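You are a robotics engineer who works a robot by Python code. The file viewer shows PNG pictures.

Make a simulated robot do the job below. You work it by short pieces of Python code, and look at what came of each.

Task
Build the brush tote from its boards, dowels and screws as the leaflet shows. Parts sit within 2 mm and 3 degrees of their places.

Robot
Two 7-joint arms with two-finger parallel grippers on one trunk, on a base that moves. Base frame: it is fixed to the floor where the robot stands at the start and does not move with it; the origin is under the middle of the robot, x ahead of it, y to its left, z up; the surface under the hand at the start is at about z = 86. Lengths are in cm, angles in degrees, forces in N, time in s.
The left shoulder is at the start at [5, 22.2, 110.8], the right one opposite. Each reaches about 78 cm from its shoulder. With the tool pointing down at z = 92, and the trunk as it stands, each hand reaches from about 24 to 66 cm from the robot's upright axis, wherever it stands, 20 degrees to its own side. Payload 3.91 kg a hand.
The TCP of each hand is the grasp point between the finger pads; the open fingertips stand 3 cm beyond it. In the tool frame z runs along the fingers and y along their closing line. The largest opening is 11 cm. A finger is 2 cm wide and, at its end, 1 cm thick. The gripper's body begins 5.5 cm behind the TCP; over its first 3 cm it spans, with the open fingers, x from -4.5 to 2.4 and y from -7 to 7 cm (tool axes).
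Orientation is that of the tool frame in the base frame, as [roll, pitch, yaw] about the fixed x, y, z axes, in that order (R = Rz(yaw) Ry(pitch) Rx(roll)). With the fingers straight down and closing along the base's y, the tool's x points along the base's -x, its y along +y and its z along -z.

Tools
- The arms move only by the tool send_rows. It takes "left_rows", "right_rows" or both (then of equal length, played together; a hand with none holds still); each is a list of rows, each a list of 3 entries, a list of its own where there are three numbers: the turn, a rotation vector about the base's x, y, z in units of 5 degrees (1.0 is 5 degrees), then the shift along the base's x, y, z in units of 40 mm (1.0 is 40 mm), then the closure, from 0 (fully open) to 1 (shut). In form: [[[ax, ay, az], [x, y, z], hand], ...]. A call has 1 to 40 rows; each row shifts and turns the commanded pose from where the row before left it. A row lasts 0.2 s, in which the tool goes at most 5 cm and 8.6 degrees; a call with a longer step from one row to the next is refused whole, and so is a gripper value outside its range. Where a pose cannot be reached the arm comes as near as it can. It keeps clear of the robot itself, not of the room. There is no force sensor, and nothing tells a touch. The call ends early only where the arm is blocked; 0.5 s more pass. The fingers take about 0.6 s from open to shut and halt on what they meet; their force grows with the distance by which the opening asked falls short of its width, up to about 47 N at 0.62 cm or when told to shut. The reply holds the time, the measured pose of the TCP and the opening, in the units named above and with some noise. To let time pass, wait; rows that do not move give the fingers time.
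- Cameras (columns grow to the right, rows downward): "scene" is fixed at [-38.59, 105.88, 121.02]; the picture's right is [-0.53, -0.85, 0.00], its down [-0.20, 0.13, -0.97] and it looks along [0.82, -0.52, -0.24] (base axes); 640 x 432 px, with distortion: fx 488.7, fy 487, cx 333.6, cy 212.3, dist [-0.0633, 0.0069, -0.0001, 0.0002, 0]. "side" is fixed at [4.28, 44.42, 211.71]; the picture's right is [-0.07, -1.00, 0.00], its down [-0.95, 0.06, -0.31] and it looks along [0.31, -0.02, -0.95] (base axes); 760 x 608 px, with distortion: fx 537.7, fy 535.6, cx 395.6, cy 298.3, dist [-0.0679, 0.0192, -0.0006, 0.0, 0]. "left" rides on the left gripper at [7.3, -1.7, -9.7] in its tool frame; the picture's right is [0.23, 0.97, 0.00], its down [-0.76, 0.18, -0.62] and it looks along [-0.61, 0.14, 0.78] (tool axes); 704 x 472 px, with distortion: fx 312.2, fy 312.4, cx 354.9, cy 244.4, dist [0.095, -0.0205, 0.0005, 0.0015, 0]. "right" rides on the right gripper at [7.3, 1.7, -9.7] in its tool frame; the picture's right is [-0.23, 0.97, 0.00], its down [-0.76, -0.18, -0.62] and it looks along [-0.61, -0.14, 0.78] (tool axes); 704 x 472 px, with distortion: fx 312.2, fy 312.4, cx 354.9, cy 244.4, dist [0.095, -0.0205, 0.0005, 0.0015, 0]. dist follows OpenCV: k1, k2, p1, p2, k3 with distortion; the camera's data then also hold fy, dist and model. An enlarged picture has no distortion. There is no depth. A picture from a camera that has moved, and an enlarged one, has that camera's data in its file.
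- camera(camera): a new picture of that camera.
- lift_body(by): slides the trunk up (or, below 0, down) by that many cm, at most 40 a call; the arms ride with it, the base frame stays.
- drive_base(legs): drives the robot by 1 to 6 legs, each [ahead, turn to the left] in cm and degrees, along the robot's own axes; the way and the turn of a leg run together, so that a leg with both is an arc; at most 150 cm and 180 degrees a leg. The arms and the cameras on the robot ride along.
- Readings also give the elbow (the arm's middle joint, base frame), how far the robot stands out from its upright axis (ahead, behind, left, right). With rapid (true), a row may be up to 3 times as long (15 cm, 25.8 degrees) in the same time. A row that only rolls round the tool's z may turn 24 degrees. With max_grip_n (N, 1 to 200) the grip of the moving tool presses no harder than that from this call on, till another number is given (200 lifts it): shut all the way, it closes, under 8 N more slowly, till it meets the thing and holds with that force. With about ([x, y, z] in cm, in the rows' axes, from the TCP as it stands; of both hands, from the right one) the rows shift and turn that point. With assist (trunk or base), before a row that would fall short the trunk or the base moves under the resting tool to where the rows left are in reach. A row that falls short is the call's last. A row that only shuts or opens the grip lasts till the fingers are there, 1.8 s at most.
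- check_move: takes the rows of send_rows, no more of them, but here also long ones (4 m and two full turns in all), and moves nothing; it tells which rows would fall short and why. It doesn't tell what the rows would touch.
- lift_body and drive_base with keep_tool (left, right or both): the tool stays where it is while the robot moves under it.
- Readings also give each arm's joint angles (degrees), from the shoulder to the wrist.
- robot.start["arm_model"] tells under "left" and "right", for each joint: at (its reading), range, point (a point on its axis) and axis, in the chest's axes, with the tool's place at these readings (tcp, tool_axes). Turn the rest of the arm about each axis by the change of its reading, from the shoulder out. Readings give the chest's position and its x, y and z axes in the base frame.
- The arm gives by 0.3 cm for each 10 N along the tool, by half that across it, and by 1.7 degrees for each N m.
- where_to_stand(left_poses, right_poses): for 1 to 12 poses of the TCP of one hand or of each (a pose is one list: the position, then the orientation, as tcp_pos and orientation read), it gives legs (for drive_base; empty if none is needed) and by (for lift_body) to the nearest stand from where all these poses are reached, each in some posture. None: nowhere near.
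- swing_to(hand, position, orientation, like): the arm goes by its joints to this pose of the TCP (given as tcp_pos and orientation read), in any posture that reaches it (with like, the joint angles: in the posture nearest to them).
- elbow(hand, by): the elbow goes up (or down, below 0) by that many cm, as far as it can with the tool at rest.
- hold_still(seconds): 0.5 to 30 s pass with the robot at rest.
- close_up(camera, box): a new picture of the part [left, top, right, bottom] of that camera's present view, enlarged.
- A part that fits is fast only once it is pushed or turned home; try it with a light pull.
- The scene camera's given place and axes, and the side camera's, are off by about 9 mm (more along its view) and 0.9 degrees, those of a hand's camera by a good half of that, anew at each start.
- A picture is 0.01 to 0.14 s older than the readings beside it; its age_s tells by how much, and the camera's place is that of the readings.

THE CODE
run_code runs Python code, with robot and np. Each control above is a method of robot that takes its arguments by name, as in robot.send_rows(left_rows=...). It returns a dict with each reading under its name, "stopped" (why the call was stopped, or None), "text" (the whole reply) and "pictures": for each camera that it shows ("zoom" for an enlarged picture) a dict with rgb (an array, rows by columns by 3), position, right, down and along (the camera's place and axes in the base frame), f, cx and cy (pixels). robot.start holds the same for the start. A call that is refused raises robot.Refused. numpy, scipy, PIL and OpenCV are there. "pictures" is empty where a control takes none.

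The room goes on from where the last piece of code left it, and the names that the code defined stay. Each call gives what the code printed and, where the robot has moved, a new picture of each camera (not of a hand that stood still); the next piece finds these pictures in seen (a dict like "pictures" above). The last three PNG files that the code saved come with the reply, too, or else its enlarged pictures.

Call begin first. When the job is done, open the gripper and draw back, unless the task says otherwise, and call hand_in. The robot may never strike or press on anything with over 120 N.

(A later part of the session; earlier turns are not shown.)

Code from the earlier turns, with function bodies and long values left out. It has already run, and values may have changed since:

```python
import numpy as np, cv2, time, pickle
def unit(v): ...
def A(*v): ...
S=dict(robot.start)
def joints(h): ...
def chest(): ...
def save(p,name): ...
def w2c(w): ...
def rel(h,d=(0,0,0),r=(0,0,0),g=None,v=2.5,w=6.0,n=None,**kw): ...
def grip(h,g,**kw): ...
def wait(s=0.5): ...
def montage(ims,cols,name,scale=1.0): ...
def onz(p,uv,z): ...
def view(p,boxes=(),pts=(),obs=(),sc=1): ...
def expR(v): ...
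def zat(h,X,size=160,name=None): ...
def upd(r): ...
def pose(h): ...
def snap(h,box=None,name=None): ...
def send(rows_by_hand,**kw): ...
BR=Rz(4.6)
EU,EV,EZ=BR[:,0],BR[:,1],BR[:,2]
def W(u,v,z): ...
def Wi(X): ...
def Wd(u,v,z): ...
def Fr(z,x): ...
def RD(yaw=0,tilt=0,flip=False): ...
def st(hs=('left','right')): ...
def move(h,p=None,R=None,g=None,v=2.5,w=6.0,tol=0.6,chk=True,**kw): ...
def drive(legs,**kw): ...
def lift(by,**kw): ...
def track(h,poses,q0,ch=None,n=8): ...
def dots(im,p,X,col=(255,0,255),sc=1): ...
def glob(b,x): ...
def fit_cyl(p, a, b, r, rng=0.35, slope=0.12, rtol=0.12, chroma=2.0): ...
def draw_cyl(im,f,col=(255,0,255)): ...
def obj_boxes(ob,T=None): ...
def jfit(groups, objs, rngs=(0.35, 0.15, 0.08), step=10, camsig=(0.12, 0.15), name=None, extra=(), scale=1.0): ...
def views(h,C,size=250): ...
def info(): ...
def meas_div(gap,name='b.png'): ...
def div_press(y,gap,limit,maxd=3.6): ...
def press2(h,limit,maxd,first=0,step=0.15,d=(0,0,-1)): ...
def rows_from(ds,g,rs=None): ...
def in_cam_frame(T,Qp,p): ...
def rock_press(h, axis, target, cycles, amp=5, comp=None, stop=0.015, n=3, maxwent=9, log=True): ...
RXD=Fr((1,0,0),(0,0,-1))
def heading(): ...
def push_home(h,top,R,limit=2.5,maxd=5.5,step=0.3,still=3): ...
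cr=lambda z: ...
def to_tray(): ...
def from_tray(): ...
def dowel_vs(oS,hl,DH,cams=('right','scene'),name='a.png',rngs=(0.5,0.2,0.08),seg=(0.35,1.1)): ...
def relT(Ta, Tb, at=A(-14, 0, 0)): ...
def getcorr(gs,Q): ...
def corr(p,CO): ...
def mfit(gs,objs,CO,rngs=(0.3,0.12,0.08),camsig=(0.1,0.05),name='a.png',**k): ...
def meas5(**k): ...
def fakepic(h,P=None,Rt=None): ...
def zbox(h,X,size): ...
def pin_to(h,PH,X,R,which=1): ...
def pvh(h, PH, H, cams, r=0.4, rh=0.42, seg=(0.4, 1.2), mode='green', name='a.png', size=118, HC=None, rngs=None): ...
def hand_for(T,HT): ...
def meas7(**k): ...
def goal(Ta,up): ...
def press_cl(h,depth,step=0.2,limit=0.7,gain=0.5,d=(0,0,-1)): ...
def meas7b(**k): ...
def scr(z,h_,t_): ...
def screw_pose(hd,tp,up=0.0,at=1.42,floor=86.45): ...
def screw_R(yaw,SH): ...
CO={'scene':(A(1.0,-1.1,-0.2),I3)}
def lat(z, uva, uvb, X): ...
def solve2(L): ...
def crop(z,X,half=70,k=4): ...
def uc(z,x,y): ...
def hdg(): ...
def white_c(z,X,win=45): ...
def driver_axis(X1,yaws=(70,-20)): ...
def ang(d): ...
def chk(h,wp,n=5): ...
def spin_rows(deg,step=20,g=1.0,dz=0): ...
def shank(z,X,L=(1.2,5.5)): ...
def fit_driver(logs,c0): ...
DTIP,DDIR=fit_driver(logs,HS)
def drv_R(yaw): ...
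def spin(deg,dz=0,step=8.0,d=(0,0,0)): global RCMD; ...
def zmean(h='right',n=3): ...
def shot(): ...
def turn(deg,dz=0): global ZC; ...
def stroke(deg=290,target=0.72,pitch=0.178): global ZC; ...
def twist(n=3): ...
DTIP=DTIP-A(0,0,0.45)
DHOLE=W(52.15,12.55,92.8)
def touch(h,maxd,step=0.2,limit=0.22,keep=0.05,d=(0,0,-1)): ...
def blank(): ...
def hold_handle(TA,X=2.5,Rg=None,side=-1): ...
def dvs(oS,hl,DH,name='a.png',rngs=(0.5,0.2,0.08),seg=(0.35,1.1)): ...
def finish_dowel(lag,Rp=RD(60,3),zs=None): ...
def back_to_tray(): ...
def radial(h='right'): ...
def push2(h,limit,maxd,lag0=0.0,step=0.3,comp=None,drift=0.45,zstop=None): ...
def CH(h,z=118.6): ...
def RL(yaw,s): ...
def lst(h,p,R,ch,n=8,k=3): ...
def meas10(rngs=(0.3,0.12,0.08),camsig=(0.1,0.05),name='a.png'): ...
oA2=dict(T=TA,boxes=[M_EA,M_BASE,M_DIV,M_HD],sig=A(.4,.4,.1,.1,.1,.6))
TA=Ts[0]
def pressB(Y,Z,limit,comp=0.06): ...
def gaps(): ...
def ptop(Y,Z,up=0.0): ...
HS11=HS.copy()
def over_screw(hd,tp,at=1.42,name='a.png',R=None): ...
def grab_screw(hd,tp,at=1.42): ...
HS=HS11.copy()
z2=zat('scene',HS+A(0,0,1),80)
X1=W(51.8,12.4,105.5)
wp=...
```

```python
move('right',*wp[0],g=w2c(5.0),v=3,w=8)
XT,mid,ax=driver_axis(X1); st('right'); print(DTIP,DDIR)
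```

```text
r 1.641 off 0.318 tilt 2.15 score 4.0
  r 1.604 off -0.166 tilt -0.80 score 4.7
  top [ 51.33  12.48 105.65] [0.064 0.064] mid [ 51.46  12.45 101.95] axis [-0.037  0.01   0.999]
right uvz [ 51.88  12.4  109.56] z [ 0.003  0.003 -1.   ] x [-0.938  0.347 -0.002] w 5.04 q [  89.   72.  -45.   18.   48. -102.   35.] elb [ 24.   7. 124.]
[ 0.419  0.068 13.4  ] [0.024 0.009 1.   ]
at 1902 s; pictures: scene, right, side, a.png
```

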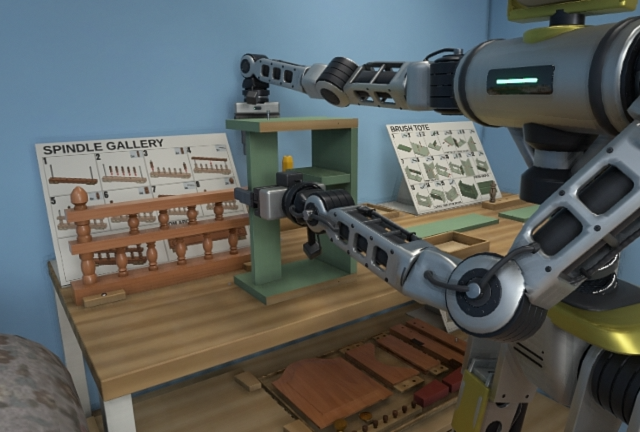

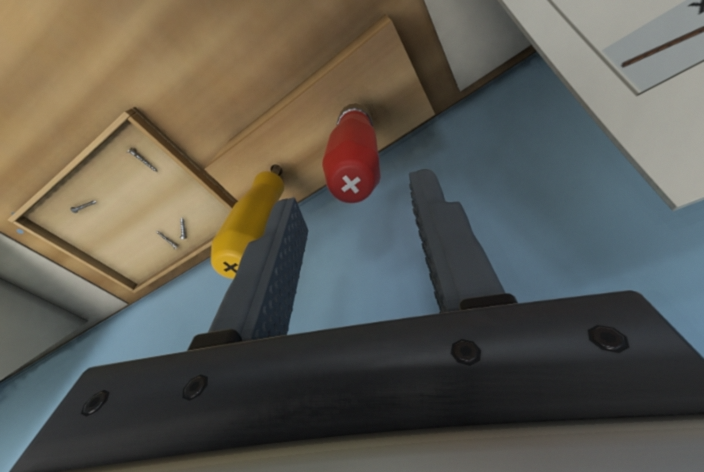

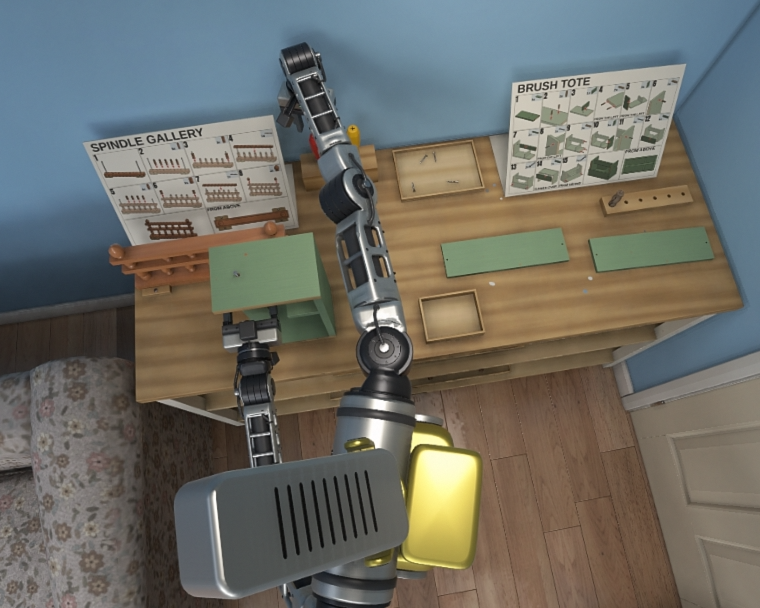

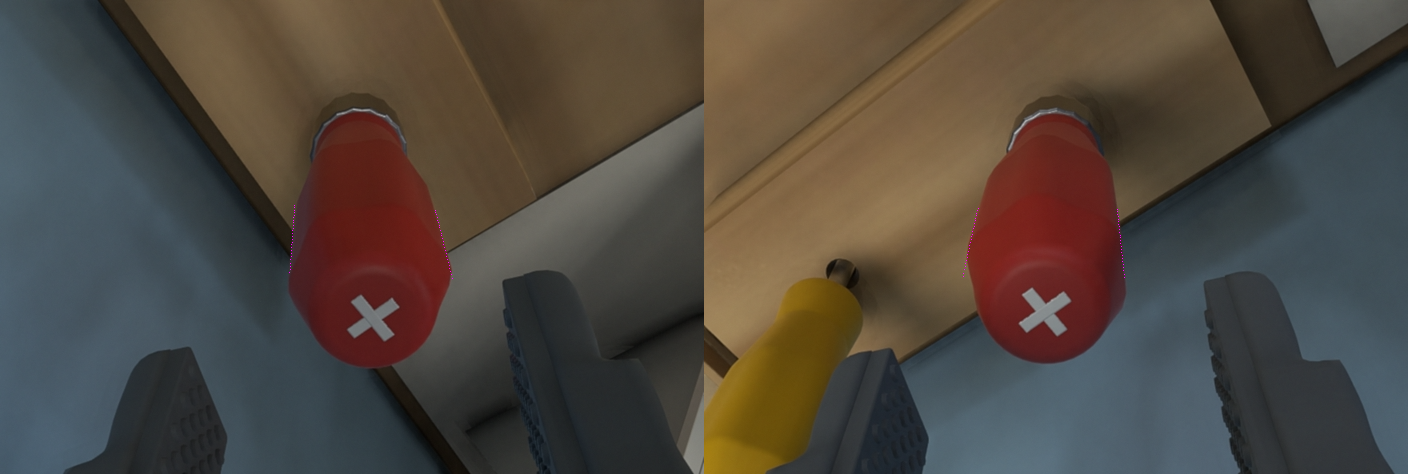

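```python
def take_driver(XT,ax,yaw=92):
    R0=RD(yaw,0); Rd=expR(np.degrees(np.cross(R0[:,2],-ax)))@R0
    move('right',XT+ax*4.2,Rd,g=w2c(5.0),v=1.5,w=8); move('right',XT-ax*1.0,Rd,v=1.5); wait()
    e=(XT-ax*1.0-pose('right')[0])*A(1,1,0); move('right',XT-ax*4.9+e*0.5,Rd,v=1.2); wait()
    grip('right',w2c(3.5)); grip('right',1.0,max_grip_n=200); wait(); w=S['right_grip_width']; print('width',w)
    ims=[view(snap('right'))]
    if 2.5<w<2.9:
        rel('right',ax*3,v=1); rel('right',ax*4.9,v=1.5); wait(); ims.append(view(zat('right',DHOLE,200)))
    montage(ims,2,'a.png'); st('right'); return Rd
Rd=take_driver(XT,ax)
```

```text
width 2.7
right uvz [ 51.22  12.58 108.54] z [ 0.032 -0.013 -0.999] x [ 0.036 -0.999  0.014] w 2.69 q [  74.   79.  -47.   33.   64. -101.  -68.] elb [ 24.   3. 123.]
at 1915 s; pictures: scene, right, side, a.png
```

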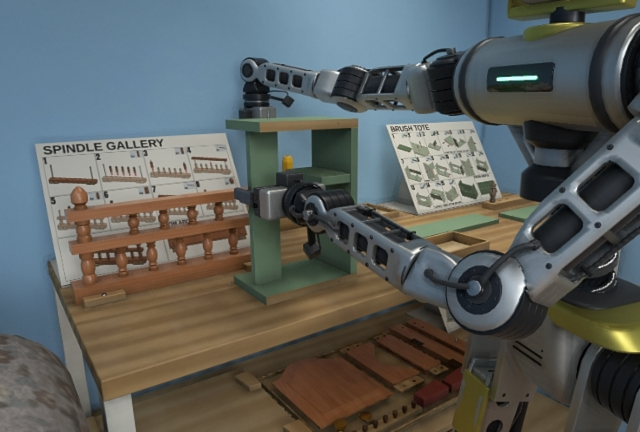

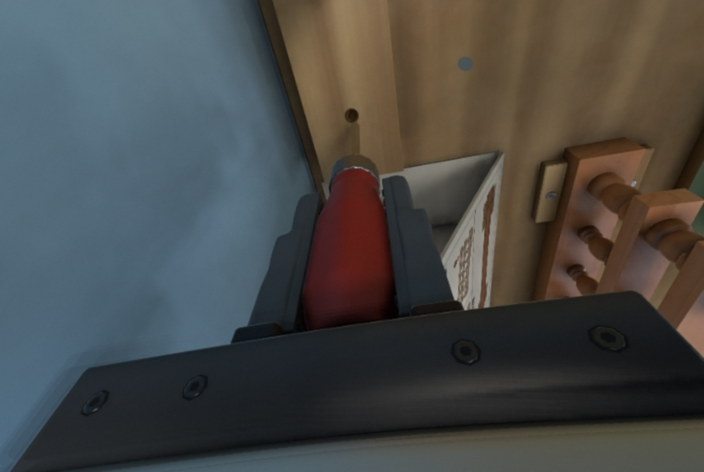

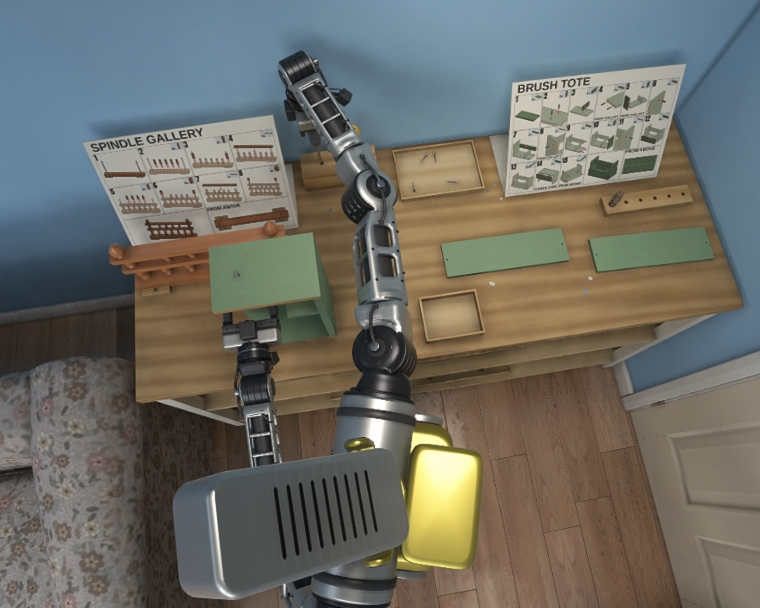

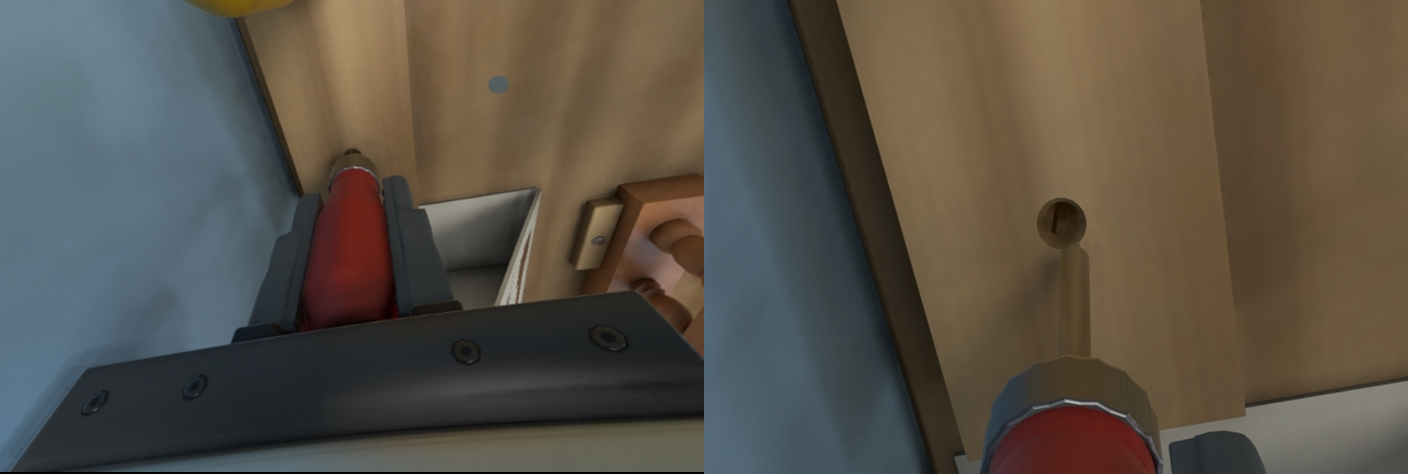

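```python
OUT=dict(P=pose('right')[0].copy(),R=Rd.copy(),px=(352,116),h=hdg())
move('right',W(44,11,110),RD(80,3),v=2.5,w=6); move('right',W(36,6,112),RD(70,5),v=3,w=6)
drive([[0,50-hdg()]],keep_tool='left'); wait()
p=snap('left'); oA2['T']=TA; Ts,Q=jfit([[p]],[oA2],rngs=(0.5,0.2,0.08),camsig=(0.01,0.01),name='a.png'); relT(TA,Ts[0],at=A(2.5,0,15.4)); TA=Ts[0]
e=glob(TA,A(2.5,-0.6,15.42))-pose('left')[0]; print(BR.T@e); rel('left',EV*np.clip(e@EV,-0.7,0.7),v=0.5); wait()
grip('left',w2c(6.0)); grip('left',1.0,max_grip_n=200); wait(); st()
```

```text
robot [-28.5   6.  122.8] 49.9 None
  jfit edges 67 pins 0 holes 0 med 0.011 inl 0.93
  off [-0.217 -0.396 -0.136] turn [-0.03  0.02  0.05]
[-0.223 -0.264 -0.242]
left uvz [ 14.12  30.15 104.48] z [ 1.     0.    -0.004] x [-0.004  0.002 -1.   ] w 5.5 q [ 19.  -5. -47.  96.  10. -22.   1.] elb [-32.  30.  96.]
right uvz [ 30.63 -19.82 112.16] z [ 0.056  0.069 -0.996] x [-0.692 -0.716 -0.088] w 2.69 q [ 69. 123. -67.  96. 104. -89. -21.] elb [  3. -32. 129.]
at 1927 s; pictures: scene, right, left, side, a.png
```

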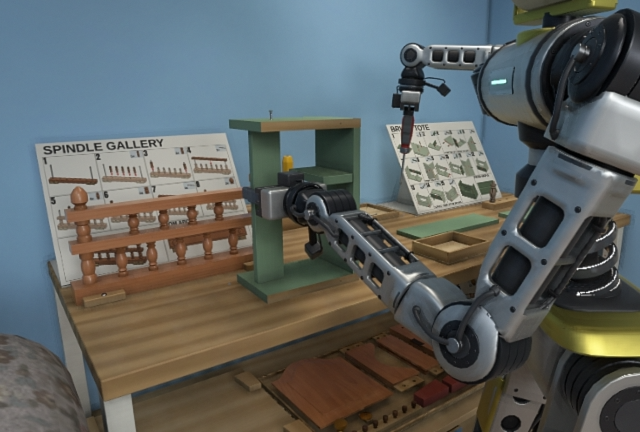

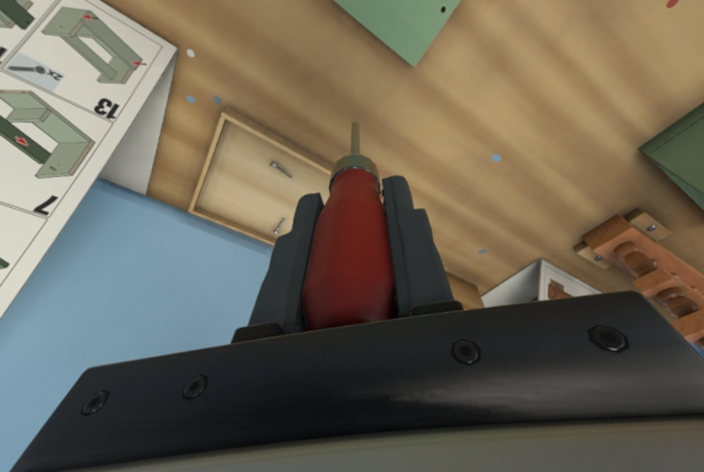

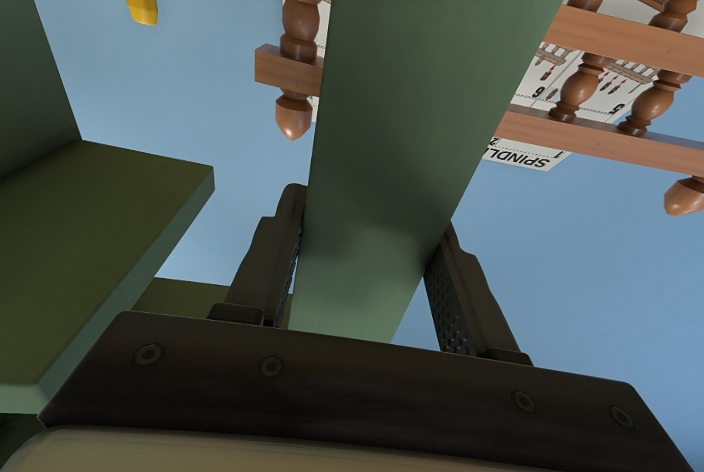

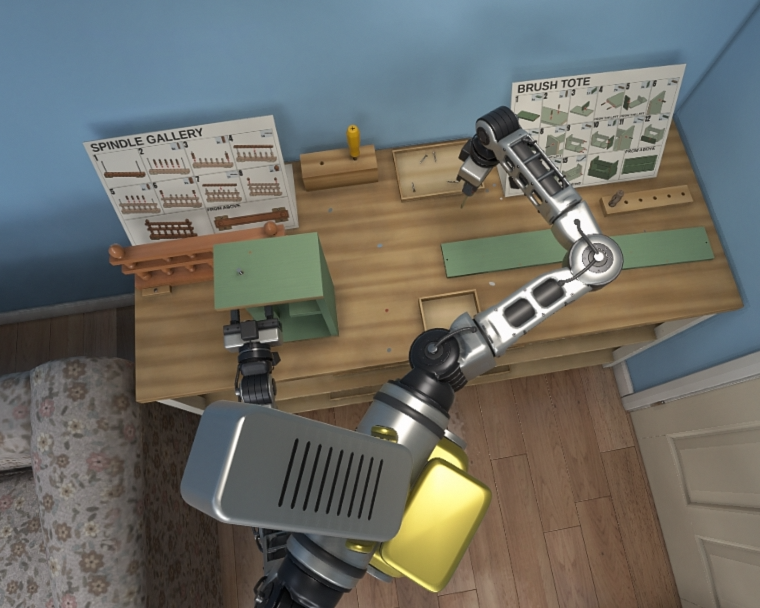

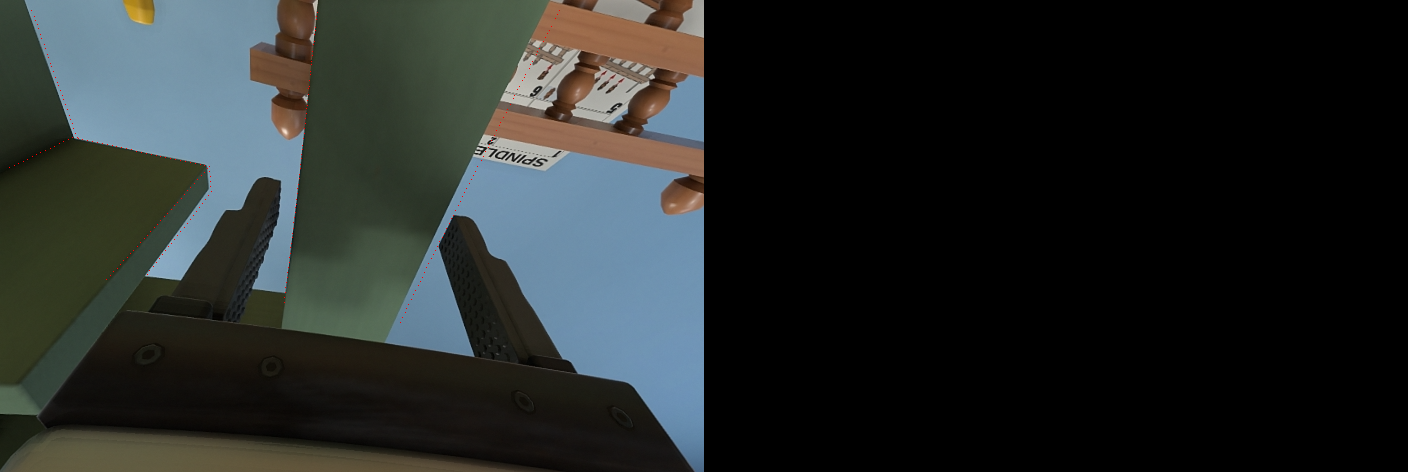

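```python
def zs_top(): return view(zat('scene',W(14.8,24,112),170))
a0=zs_top(); grip('left',w2c(6.4)); wait(); a1=zs_top()
p=snap('left'); oA2['T']=(TA[0]+Wd(0.2,0,0.1),TA[1]); Ts,Q=jfit([[p]],[oA2],rngs=(0.6,0.4,0.2,0.08),camsig=(0.01,0.01)); TA=Ts[0]
e=glob(TA,A(2.5,-0.6,15.42))-pose('left')[0]; print(BR.T@e)
montage([np.clip(np.abs(a0.astype(int)-a1)*3,0,255).astype(np.uint8),view(p,obj_boxes(oA2,TA))],2,'a.png')
```

```text
jfit edges 122 pins 0 holes 0 med 0.007 inl 0.91
[ 0.292 -0.001 -0.133]
at 1928 s; pictures: scene, left, side, a.png
```

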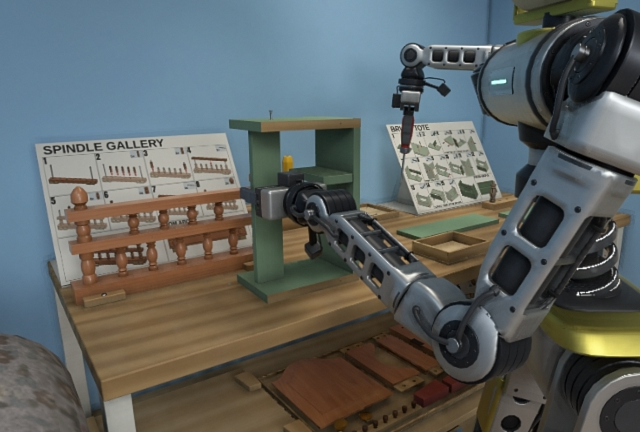

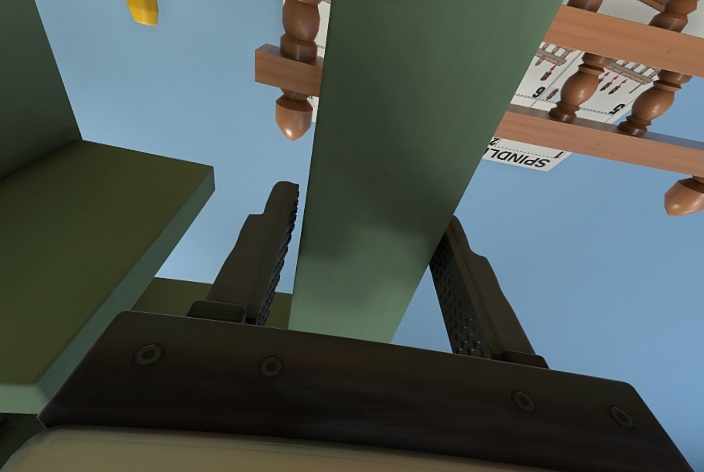

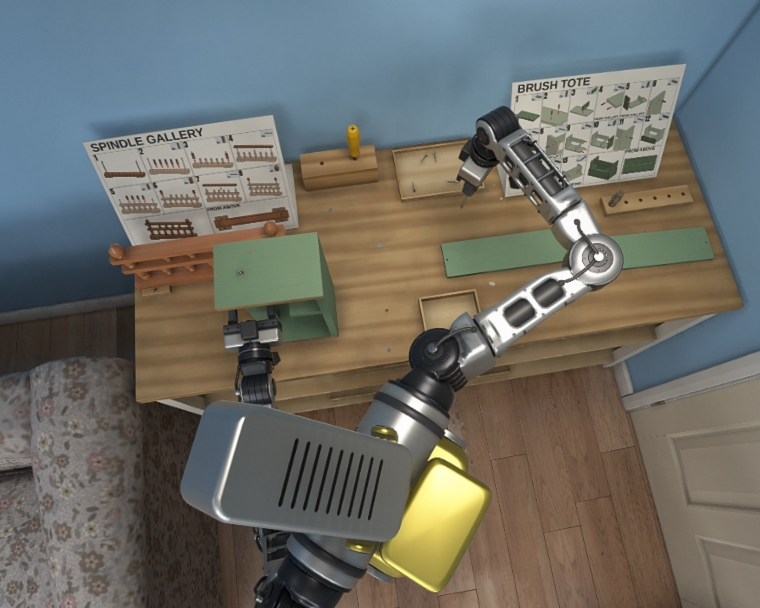

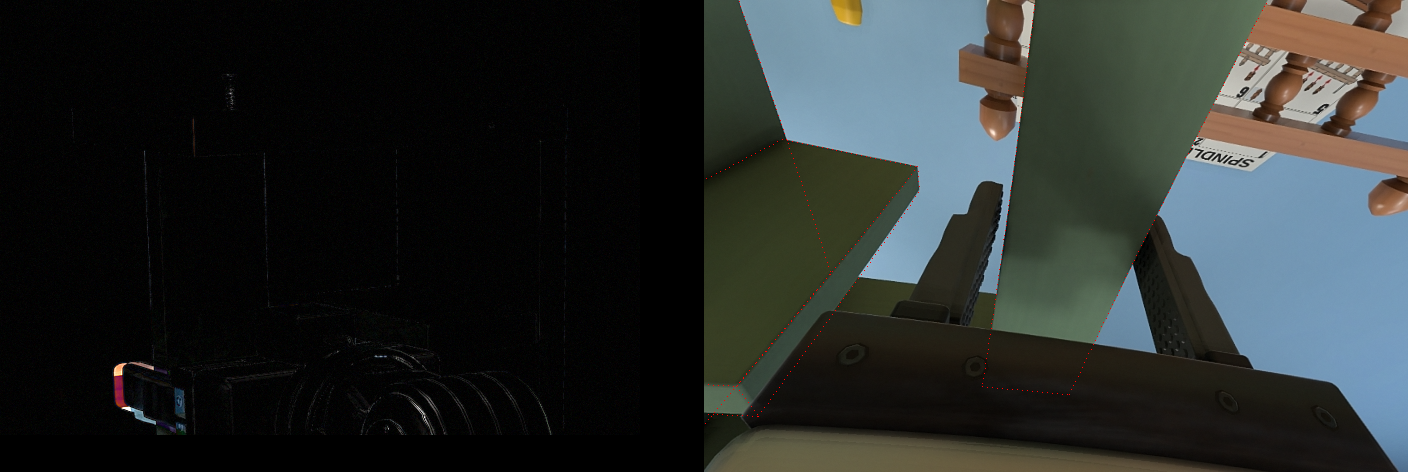

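```python
grip('left',1.0,max_grip_n=200)
HS=HS11+Wd(0.15,-0.35,0)
r=robot.elbow(hand='right',by=-14); upd(r); st('right')
wp=[(W(24,0,114),RD(60,10)),(W(21,7,126),RD(60,5)),(W(18,11,134),RD(60,0)),(HS+A(0,0,1.65+13.4+2.0),RD(60,0))]
print(track('right',wp+[(HS+A(0,0,13),RD(60,0))],joints('right')))
if chk('right',wp+[(HS+A(0,0,13),RD(60,0))]):
    for p_,R_ in wp: move('right',p_,R_,v=3,w=6)
    wait(); st('right'); montage([view(zat('right',HS+A(0,0,2),100)),view(zat('scene',HS+A(0,0,4),107))],2,'a.png')
```

```text
right uvz [ 30.64 -19.79 112.15] z [ 0.056  0.068 -0.996] x [-0.691 -0.717 -0.088] w 2.69 q [ 119.  117.  -87.   96.   81. -115.  -20.] elb [  6. -30. 117.]
[(5, [84, 105, -64, 121, 101, -96, 8]), (-1, [132, 77, -92, 109, 111, -115, 27]), (-1, [160, 56, -122, 94, 128, -115, 26]), (0, [138, 28, -110, 69, 127, -109, 29]), (6, [134, 32, -108, 77, 124, -105, 33])]
every row is in reach
right uvz [ 15.03  28.75 134.2 ] z [ 0.004  0.003 -1.   ] x [-0.5   -0.866 -0.005] w 2.69 q [ 143.   26. -119.   69.  134. -105.   26.] elb [ 12.   1. 144.]
at 1938 s; pictures: scene, right, left, side, a.png
```

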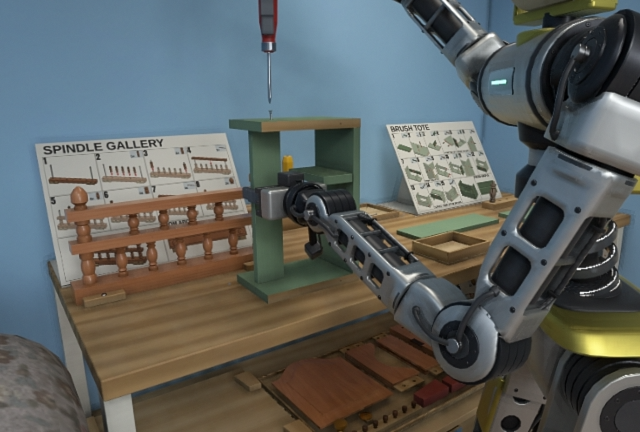

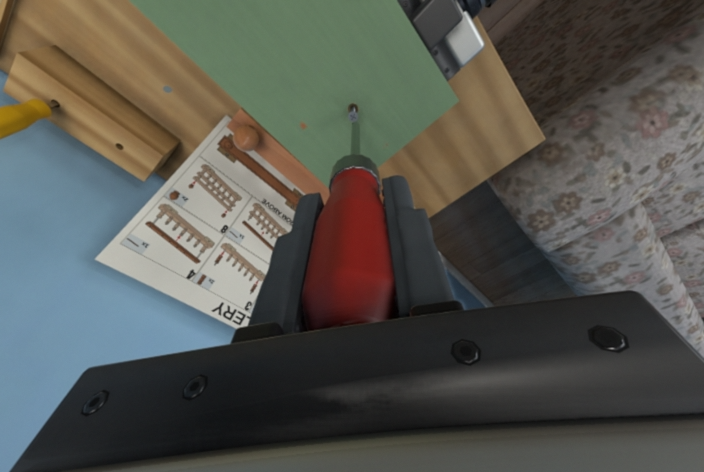

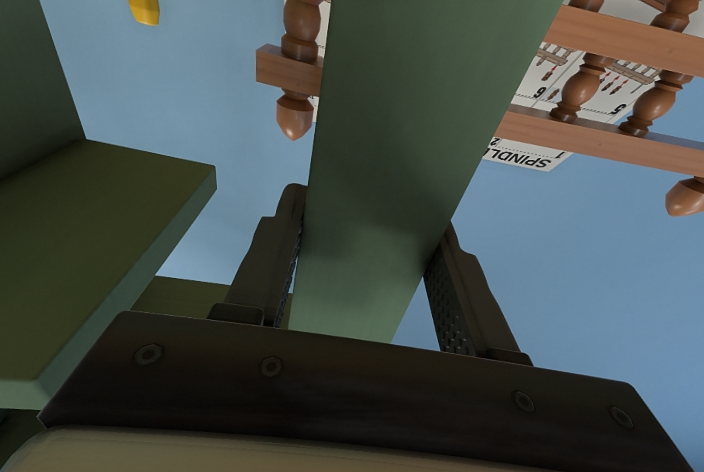

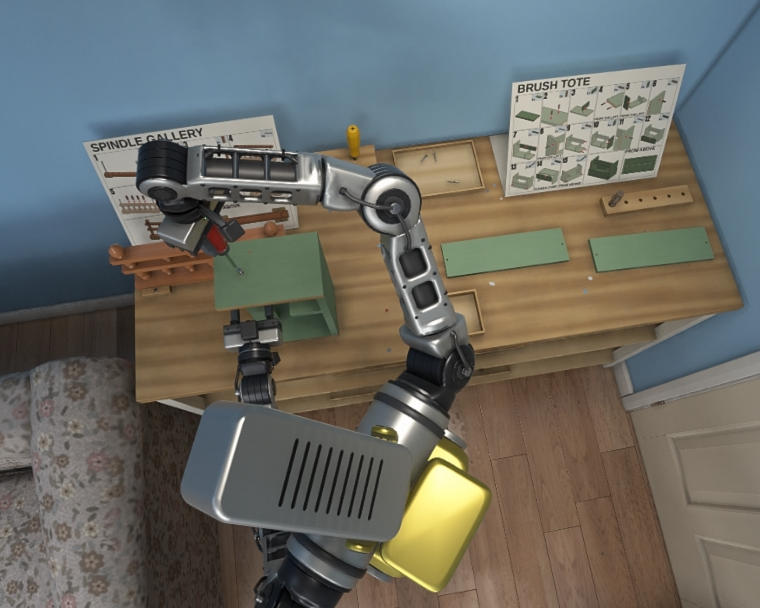

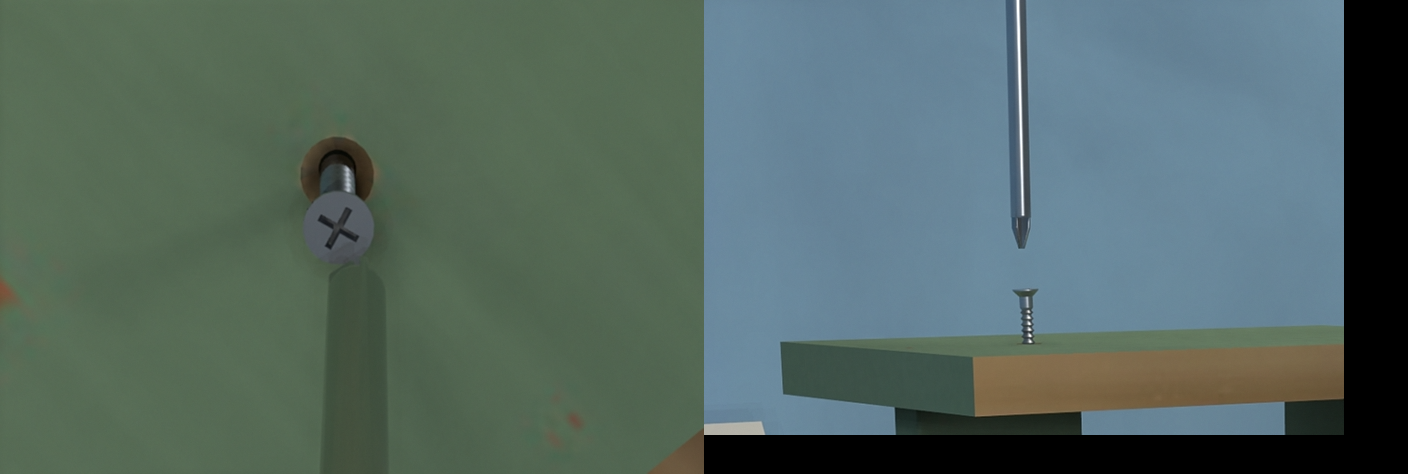

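```python
def calib_driver(X,steps=(0,-100,-90,100,90,-90),wing=True):
    logs=[];ims=[]; c0=zmean()
    for d in steps:
        if d: send({'right':spin_rows(d)})
        wait(0.5); z=corr(zat('scene',X+A(0,0,2.5),107),CO); tip,dv,f=shank(z,X); P,R=pose('right')
        n=f['n']*np.sign(f['n']@np.cross(EZ,X-z['o'])); logs.append((P,R,tip,dv,n)); ims.append(crop(z,tip+A(0,0,0.5),29,4))
        print('  yaw %.0f q7 %.0f r %.3f tip z %.2f'%(np.degrees(np.arctan2(-R[:,0]@EV,-R[:,0]@EU)),joints('right')[6],f['r'],tip[2]))
    return logs,c0,ims
Xt=pose('right')[0]-A(0,0,14.0)
logs,c0,ims=calib_driver(Xt,steps=(0,155,-68,-68,-68,-68)); DTIP,DDIR=fit_driver(logs,c0); print(DTIP,DDIR)
save(np.vstack([np.hstack(ims[:3]),np.hstack(ims[3:])]),'a.png')
```

```text
yaw 60 q7 26 r 0.289 tip z 119.84
  yaw -145 q7 -124 r 0.287 tip z 119.78
  yaw 147 q7 -60 r 0.288 tip z 119.81
  yaw 79 q7 4 r 0.289 tip z 119.85
  yaw 11 q7 72 r 0.287 tip z 119.82
  yaw -57 q7 141 r 0.286 tip z 119.83
[0.04  0.023 0.022] [-0.053  0.003  0.006  0.022  0.04  -0.018] [ 0.23 -0.47  0.06] [-0.16  0.04  0.01  0.04  0.17 -0.1 ]
[ 0.023  0.022 13.85 ] [-0.008  0.001  1.   ]
at 1949 s; pictures: scene, right, left, side, a.png
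```

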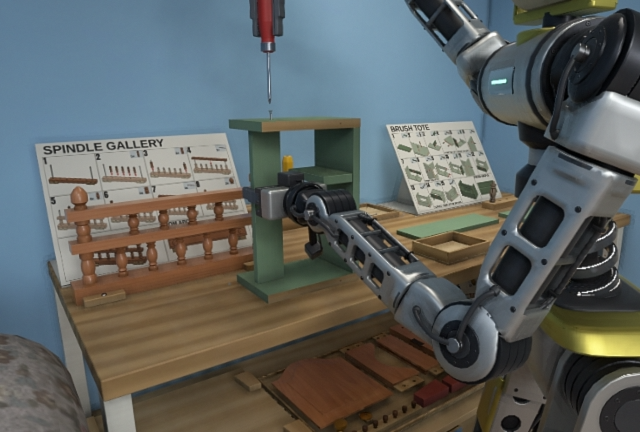

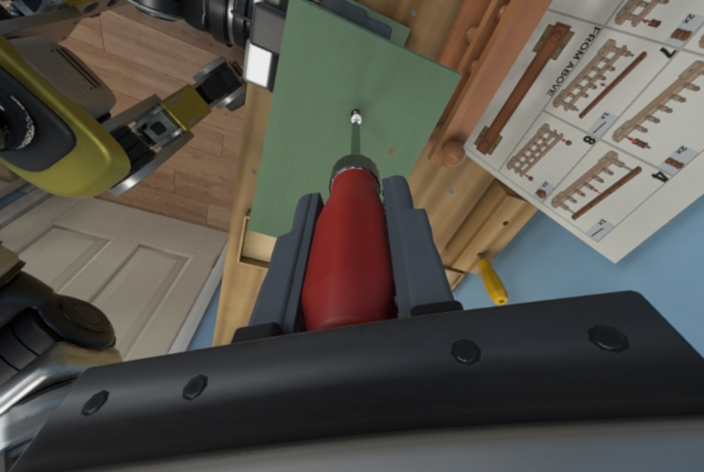

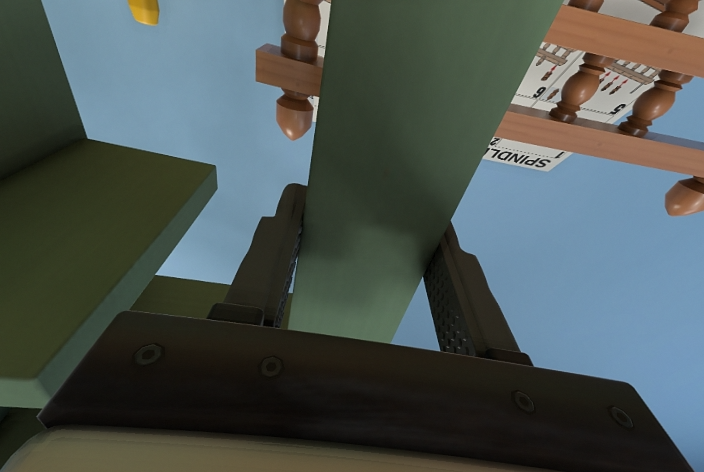

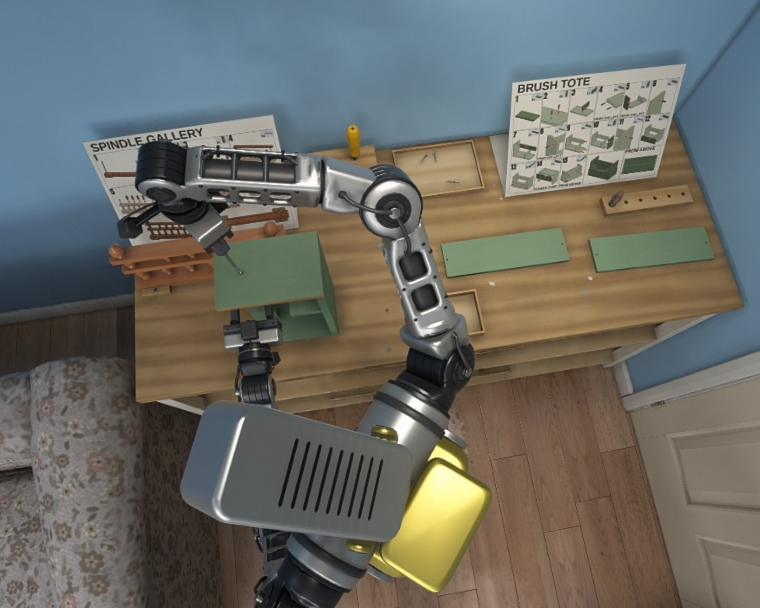

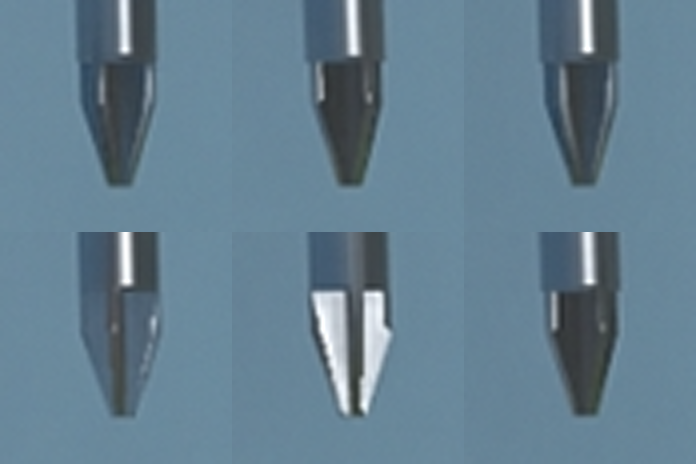

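```python
zs=corr(zat('scene',Xt,107),CO); vd=BR.T@(Xt-zs['o']); WING=(np.degrees(np.arctan2(vd[1],vd[0]))-88)%90; print('wing az = yaw +',WING)
send({'right':spin_rows(120)}); wait(); st('right')
zr=zat('right',HS+A(0,0,1.2),60); save(view(zr),'a.png')
```

```text
wing az = yaw + 62.93159959489063
right uvz [ 14.95  28.8  134.06] z [-0.002  0.004 -1.   ] x [-0.458 -0.889 -0.003] w 2.69 q [ 135.   29. -105.   68.  125. -111.   28.] elb [ 13.   2. 142.]
at 1951 s; pictures: scene, right, side, a.png
```

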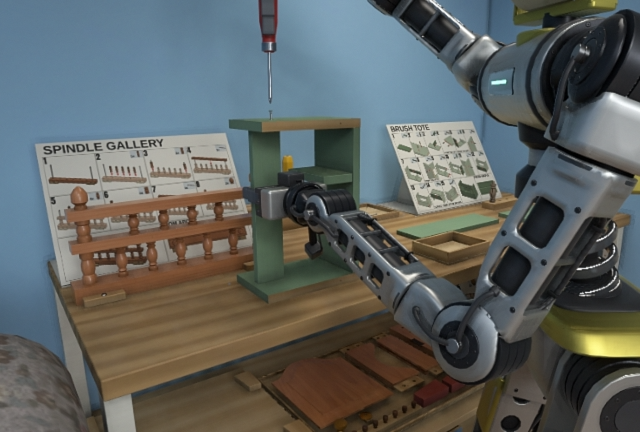

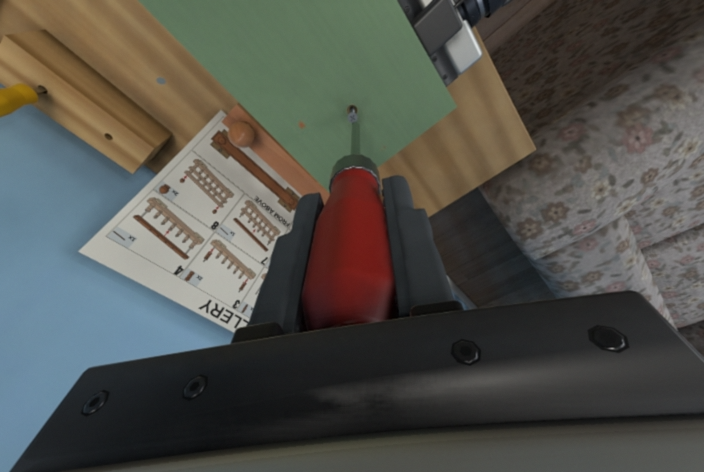

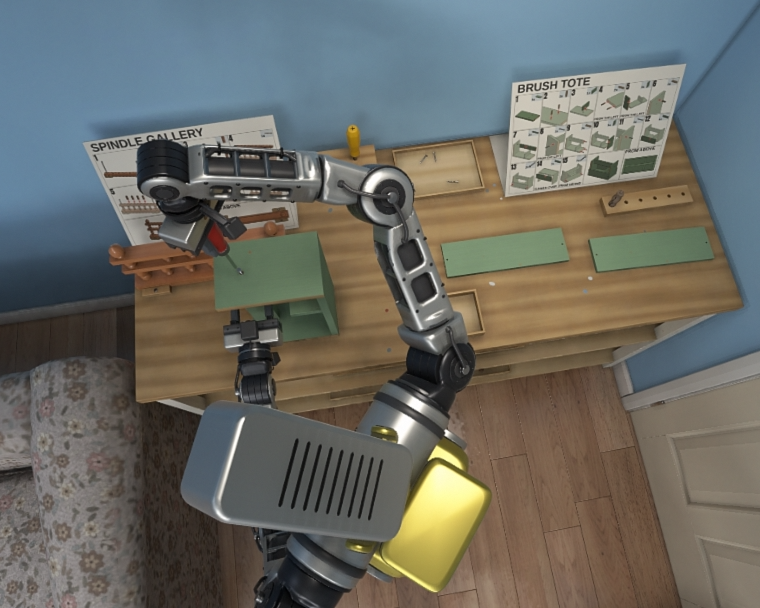

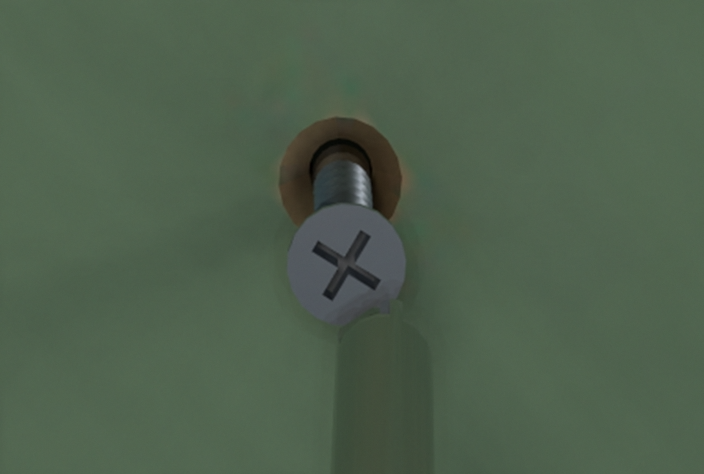

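```python
def cross_az(z,pts,zh):
    a=onz(z,pts,zh); d1=BR.T@(a[1]-a[0]); d2=BR.T@(a[3]-a[2]); az=[np.degrees(np.arctan2(d[1],d[0]))%90 for d in(d1,d2)]
    m=np.degrees(np.angle(np.mean(np.exp(1j*np.radians(az)*4))))/4%90; print('cross',np.round(az,1),'centre',Wi(a.mean(0)).round(2)); return m,a.mean(0)
def tyaw(R): return np.degrees(np.arctan2(-R[:,0]@EV,-R[:,0]@EU))
az,HD=cross_az(zr,[(365,233),(328,297),(316,246),(378,286)],118.77); print('hole',Wi(onz(zr,[(340,180)],117.12)[0]).round(2))
DTIP=A(0.023,0.022,14.16)
y0=tyaw(pose('right')[1]); yaw=y0+((az-WING-y0+45)%90-45); print(y0,yaw)
RCMD=drv_R(yaw); move('right',HD+A(0,0,0.35)-RCMD@DTIP,RCMD,v=0.6,w=6); wait()
def aim_view(HD,name='a.png'):
    zr=zat('right',HD,60); zs=corr(zat('scene',HD+A(0,0,1),107),CO); P,R=pose('right'); tip=P+R@DTIP
    f=fit_cyl(zr,tip+A(0,0,1.2),tip+A(0,0,3.5),0.28,rng=0.25,slope=0.04,rtol=0.12); d=unit(f['b']-f['a']); tr=f['a']-d*1.2
    im=draw_cyl(view(zr),f); dots(im,zr,np.array([tr-A(0,0,t) for t in np.linspace(0,1.0,11)]),(255,255,0))
    montage([im,crop(zs,HD+A(0,0,0.2),58,4)],2,name); print('  shank r %.3f score %.1f off %.2f'%(f['r'],f['score'],f['off'])); return zr,zs,tr
zr,zs,tr=aim_view(HD); st('right')
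```

```text
cross [18.5 17.2] centre [ 15.04  28.73 118.77]
hole [ 15.04  28.65 117.12]
62.79753952144155 44.93396505957257
  shank r 0.295 score 2.7 off 0.01
right uvz [ 15.24  28.82 133.3 ] z [ 0.001 -0.007 -1.   ] x [-0.704 -0.71   0.005] w 2.69 q [ 136.   29. -109.   70.  126. -109.   45.] elb [ 14.   2. 142.]
at 1952 s; pictures: scene, right, side, a.png
```

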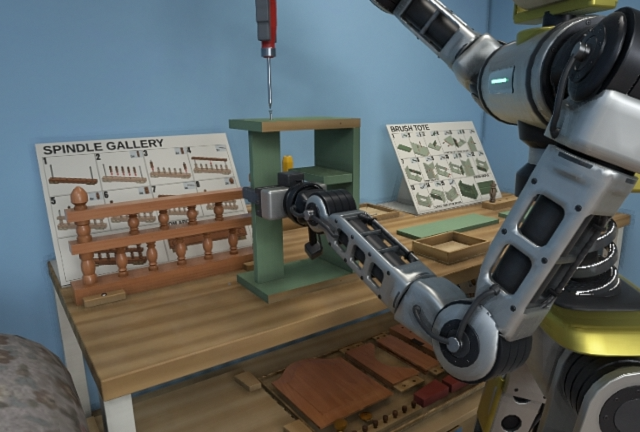

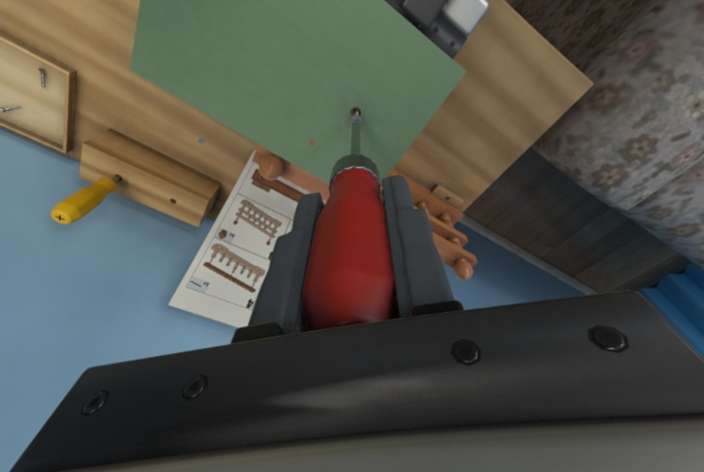

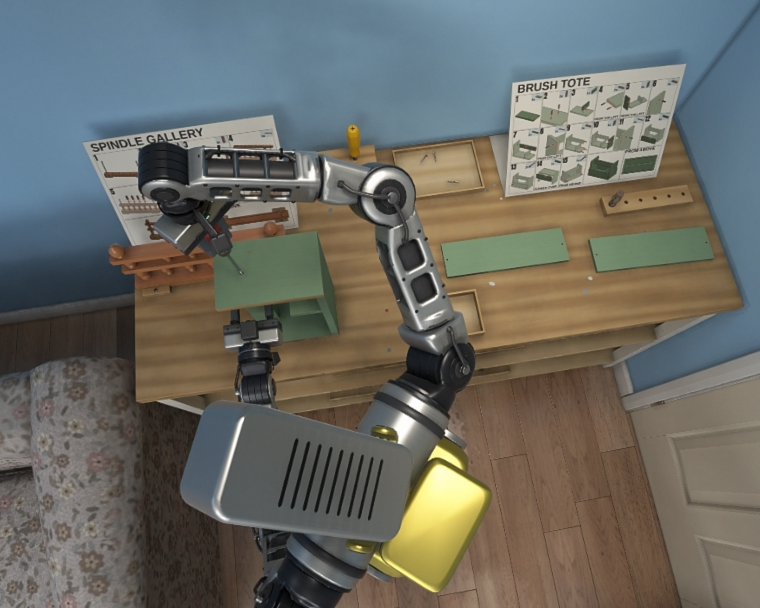

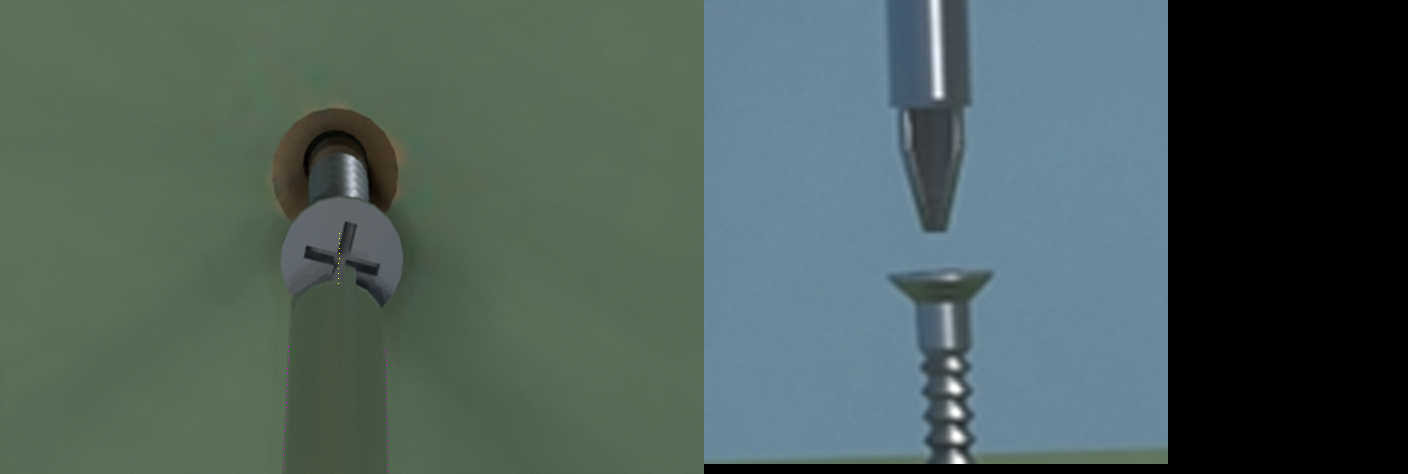

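```python
ZC=zmean(n=3)[2]; z0=ZC
rel('right',Wd(-0.02,-0.02,-0.55),v=0.25); ZC-=0.55; wait(); ims=[]
def sshot(X=None,half=58):
    X=HD if X is None else X
    zs=corr(zat('scene',X+A(0,0,1),107),CO); return crop(zs,X,half,4)[:,100:364]
ims.append(sshot()); print('lag',zmean()[2]-ZC)
for dz in (0.25,0.35):
    rel('right',(0,0,-dz),v=0.25); ZC-=dz; wait(); ims.append(sshot()); print('went',z0-zmean()[2],'lag',zmean()[2]-ZC)
save(np.hstack(ims),'a.png')
```

```text
lag -0.004679015431747757
went 0.5811474793001423 lag 0.21885252069986905
went 0.6159512361039674 lag 0.5340487638960383
at 1956 s; pictures: scene, right, side, a.png
```

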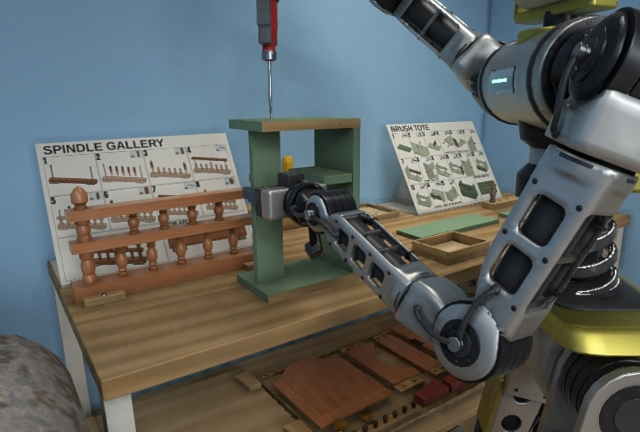

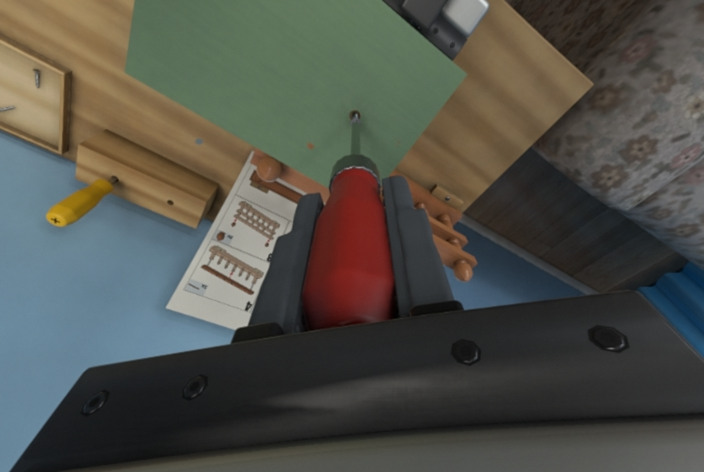

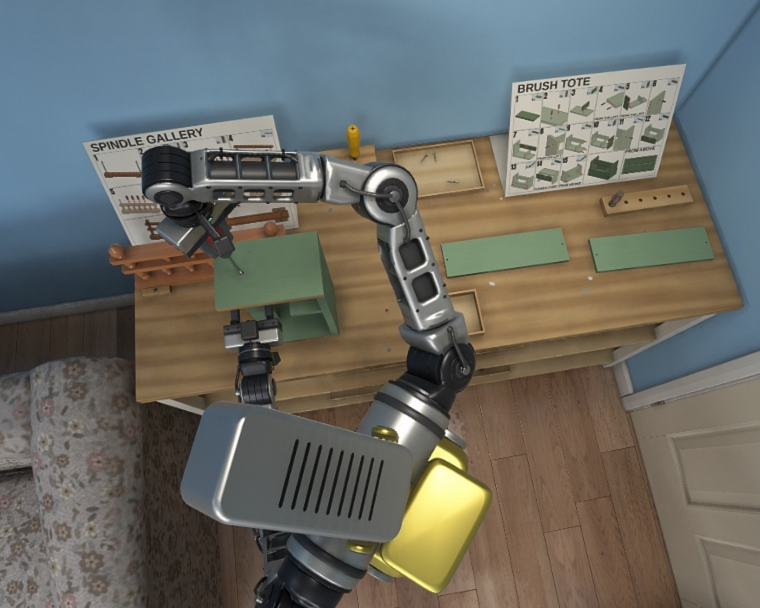

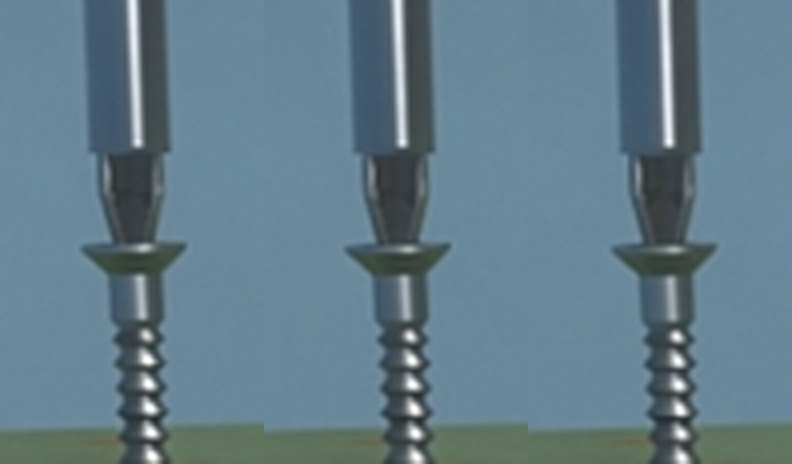

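```python
ims=[]; X_=HS+A(0,0,1.0)
turn(-100,-0.15); ims.append(sshot(X_))
for i in range(3): stroke(); ims.append(sshot(X_))
save(np.hstack(ims),'a.png'); st('right')
```

```text
q7 140 lag 0.65 twist 0.6 tilt [ 0.2 -0.4] tip [ 15.15  28.71 118.49]
q7 142 lag 0.73 twist 0.4 tilt [ 0.2 -0.6] tip [ 15.19  28.54 118.37]
q7 141 lag 0.62 twist 0.5 tilt [ 0.  -0.6] tip [ 15.26  28.54 118.19]
q7 142 lag 0.70 twist 0.3 tilt [ 0.1 -0.3] tip [ 15.12  28.54 118.09]
right uvz [ 15.12  28.41 132.25] z [-0.     0.007 -1.   ] x [-0.54   0.841  0.006] w 2.69 q [ 145.   27. -125.   73.  136. -100.  142.] elb [ 12.   1. 144.]
at 2008 s; pictures: scene, right, side, a.png
```

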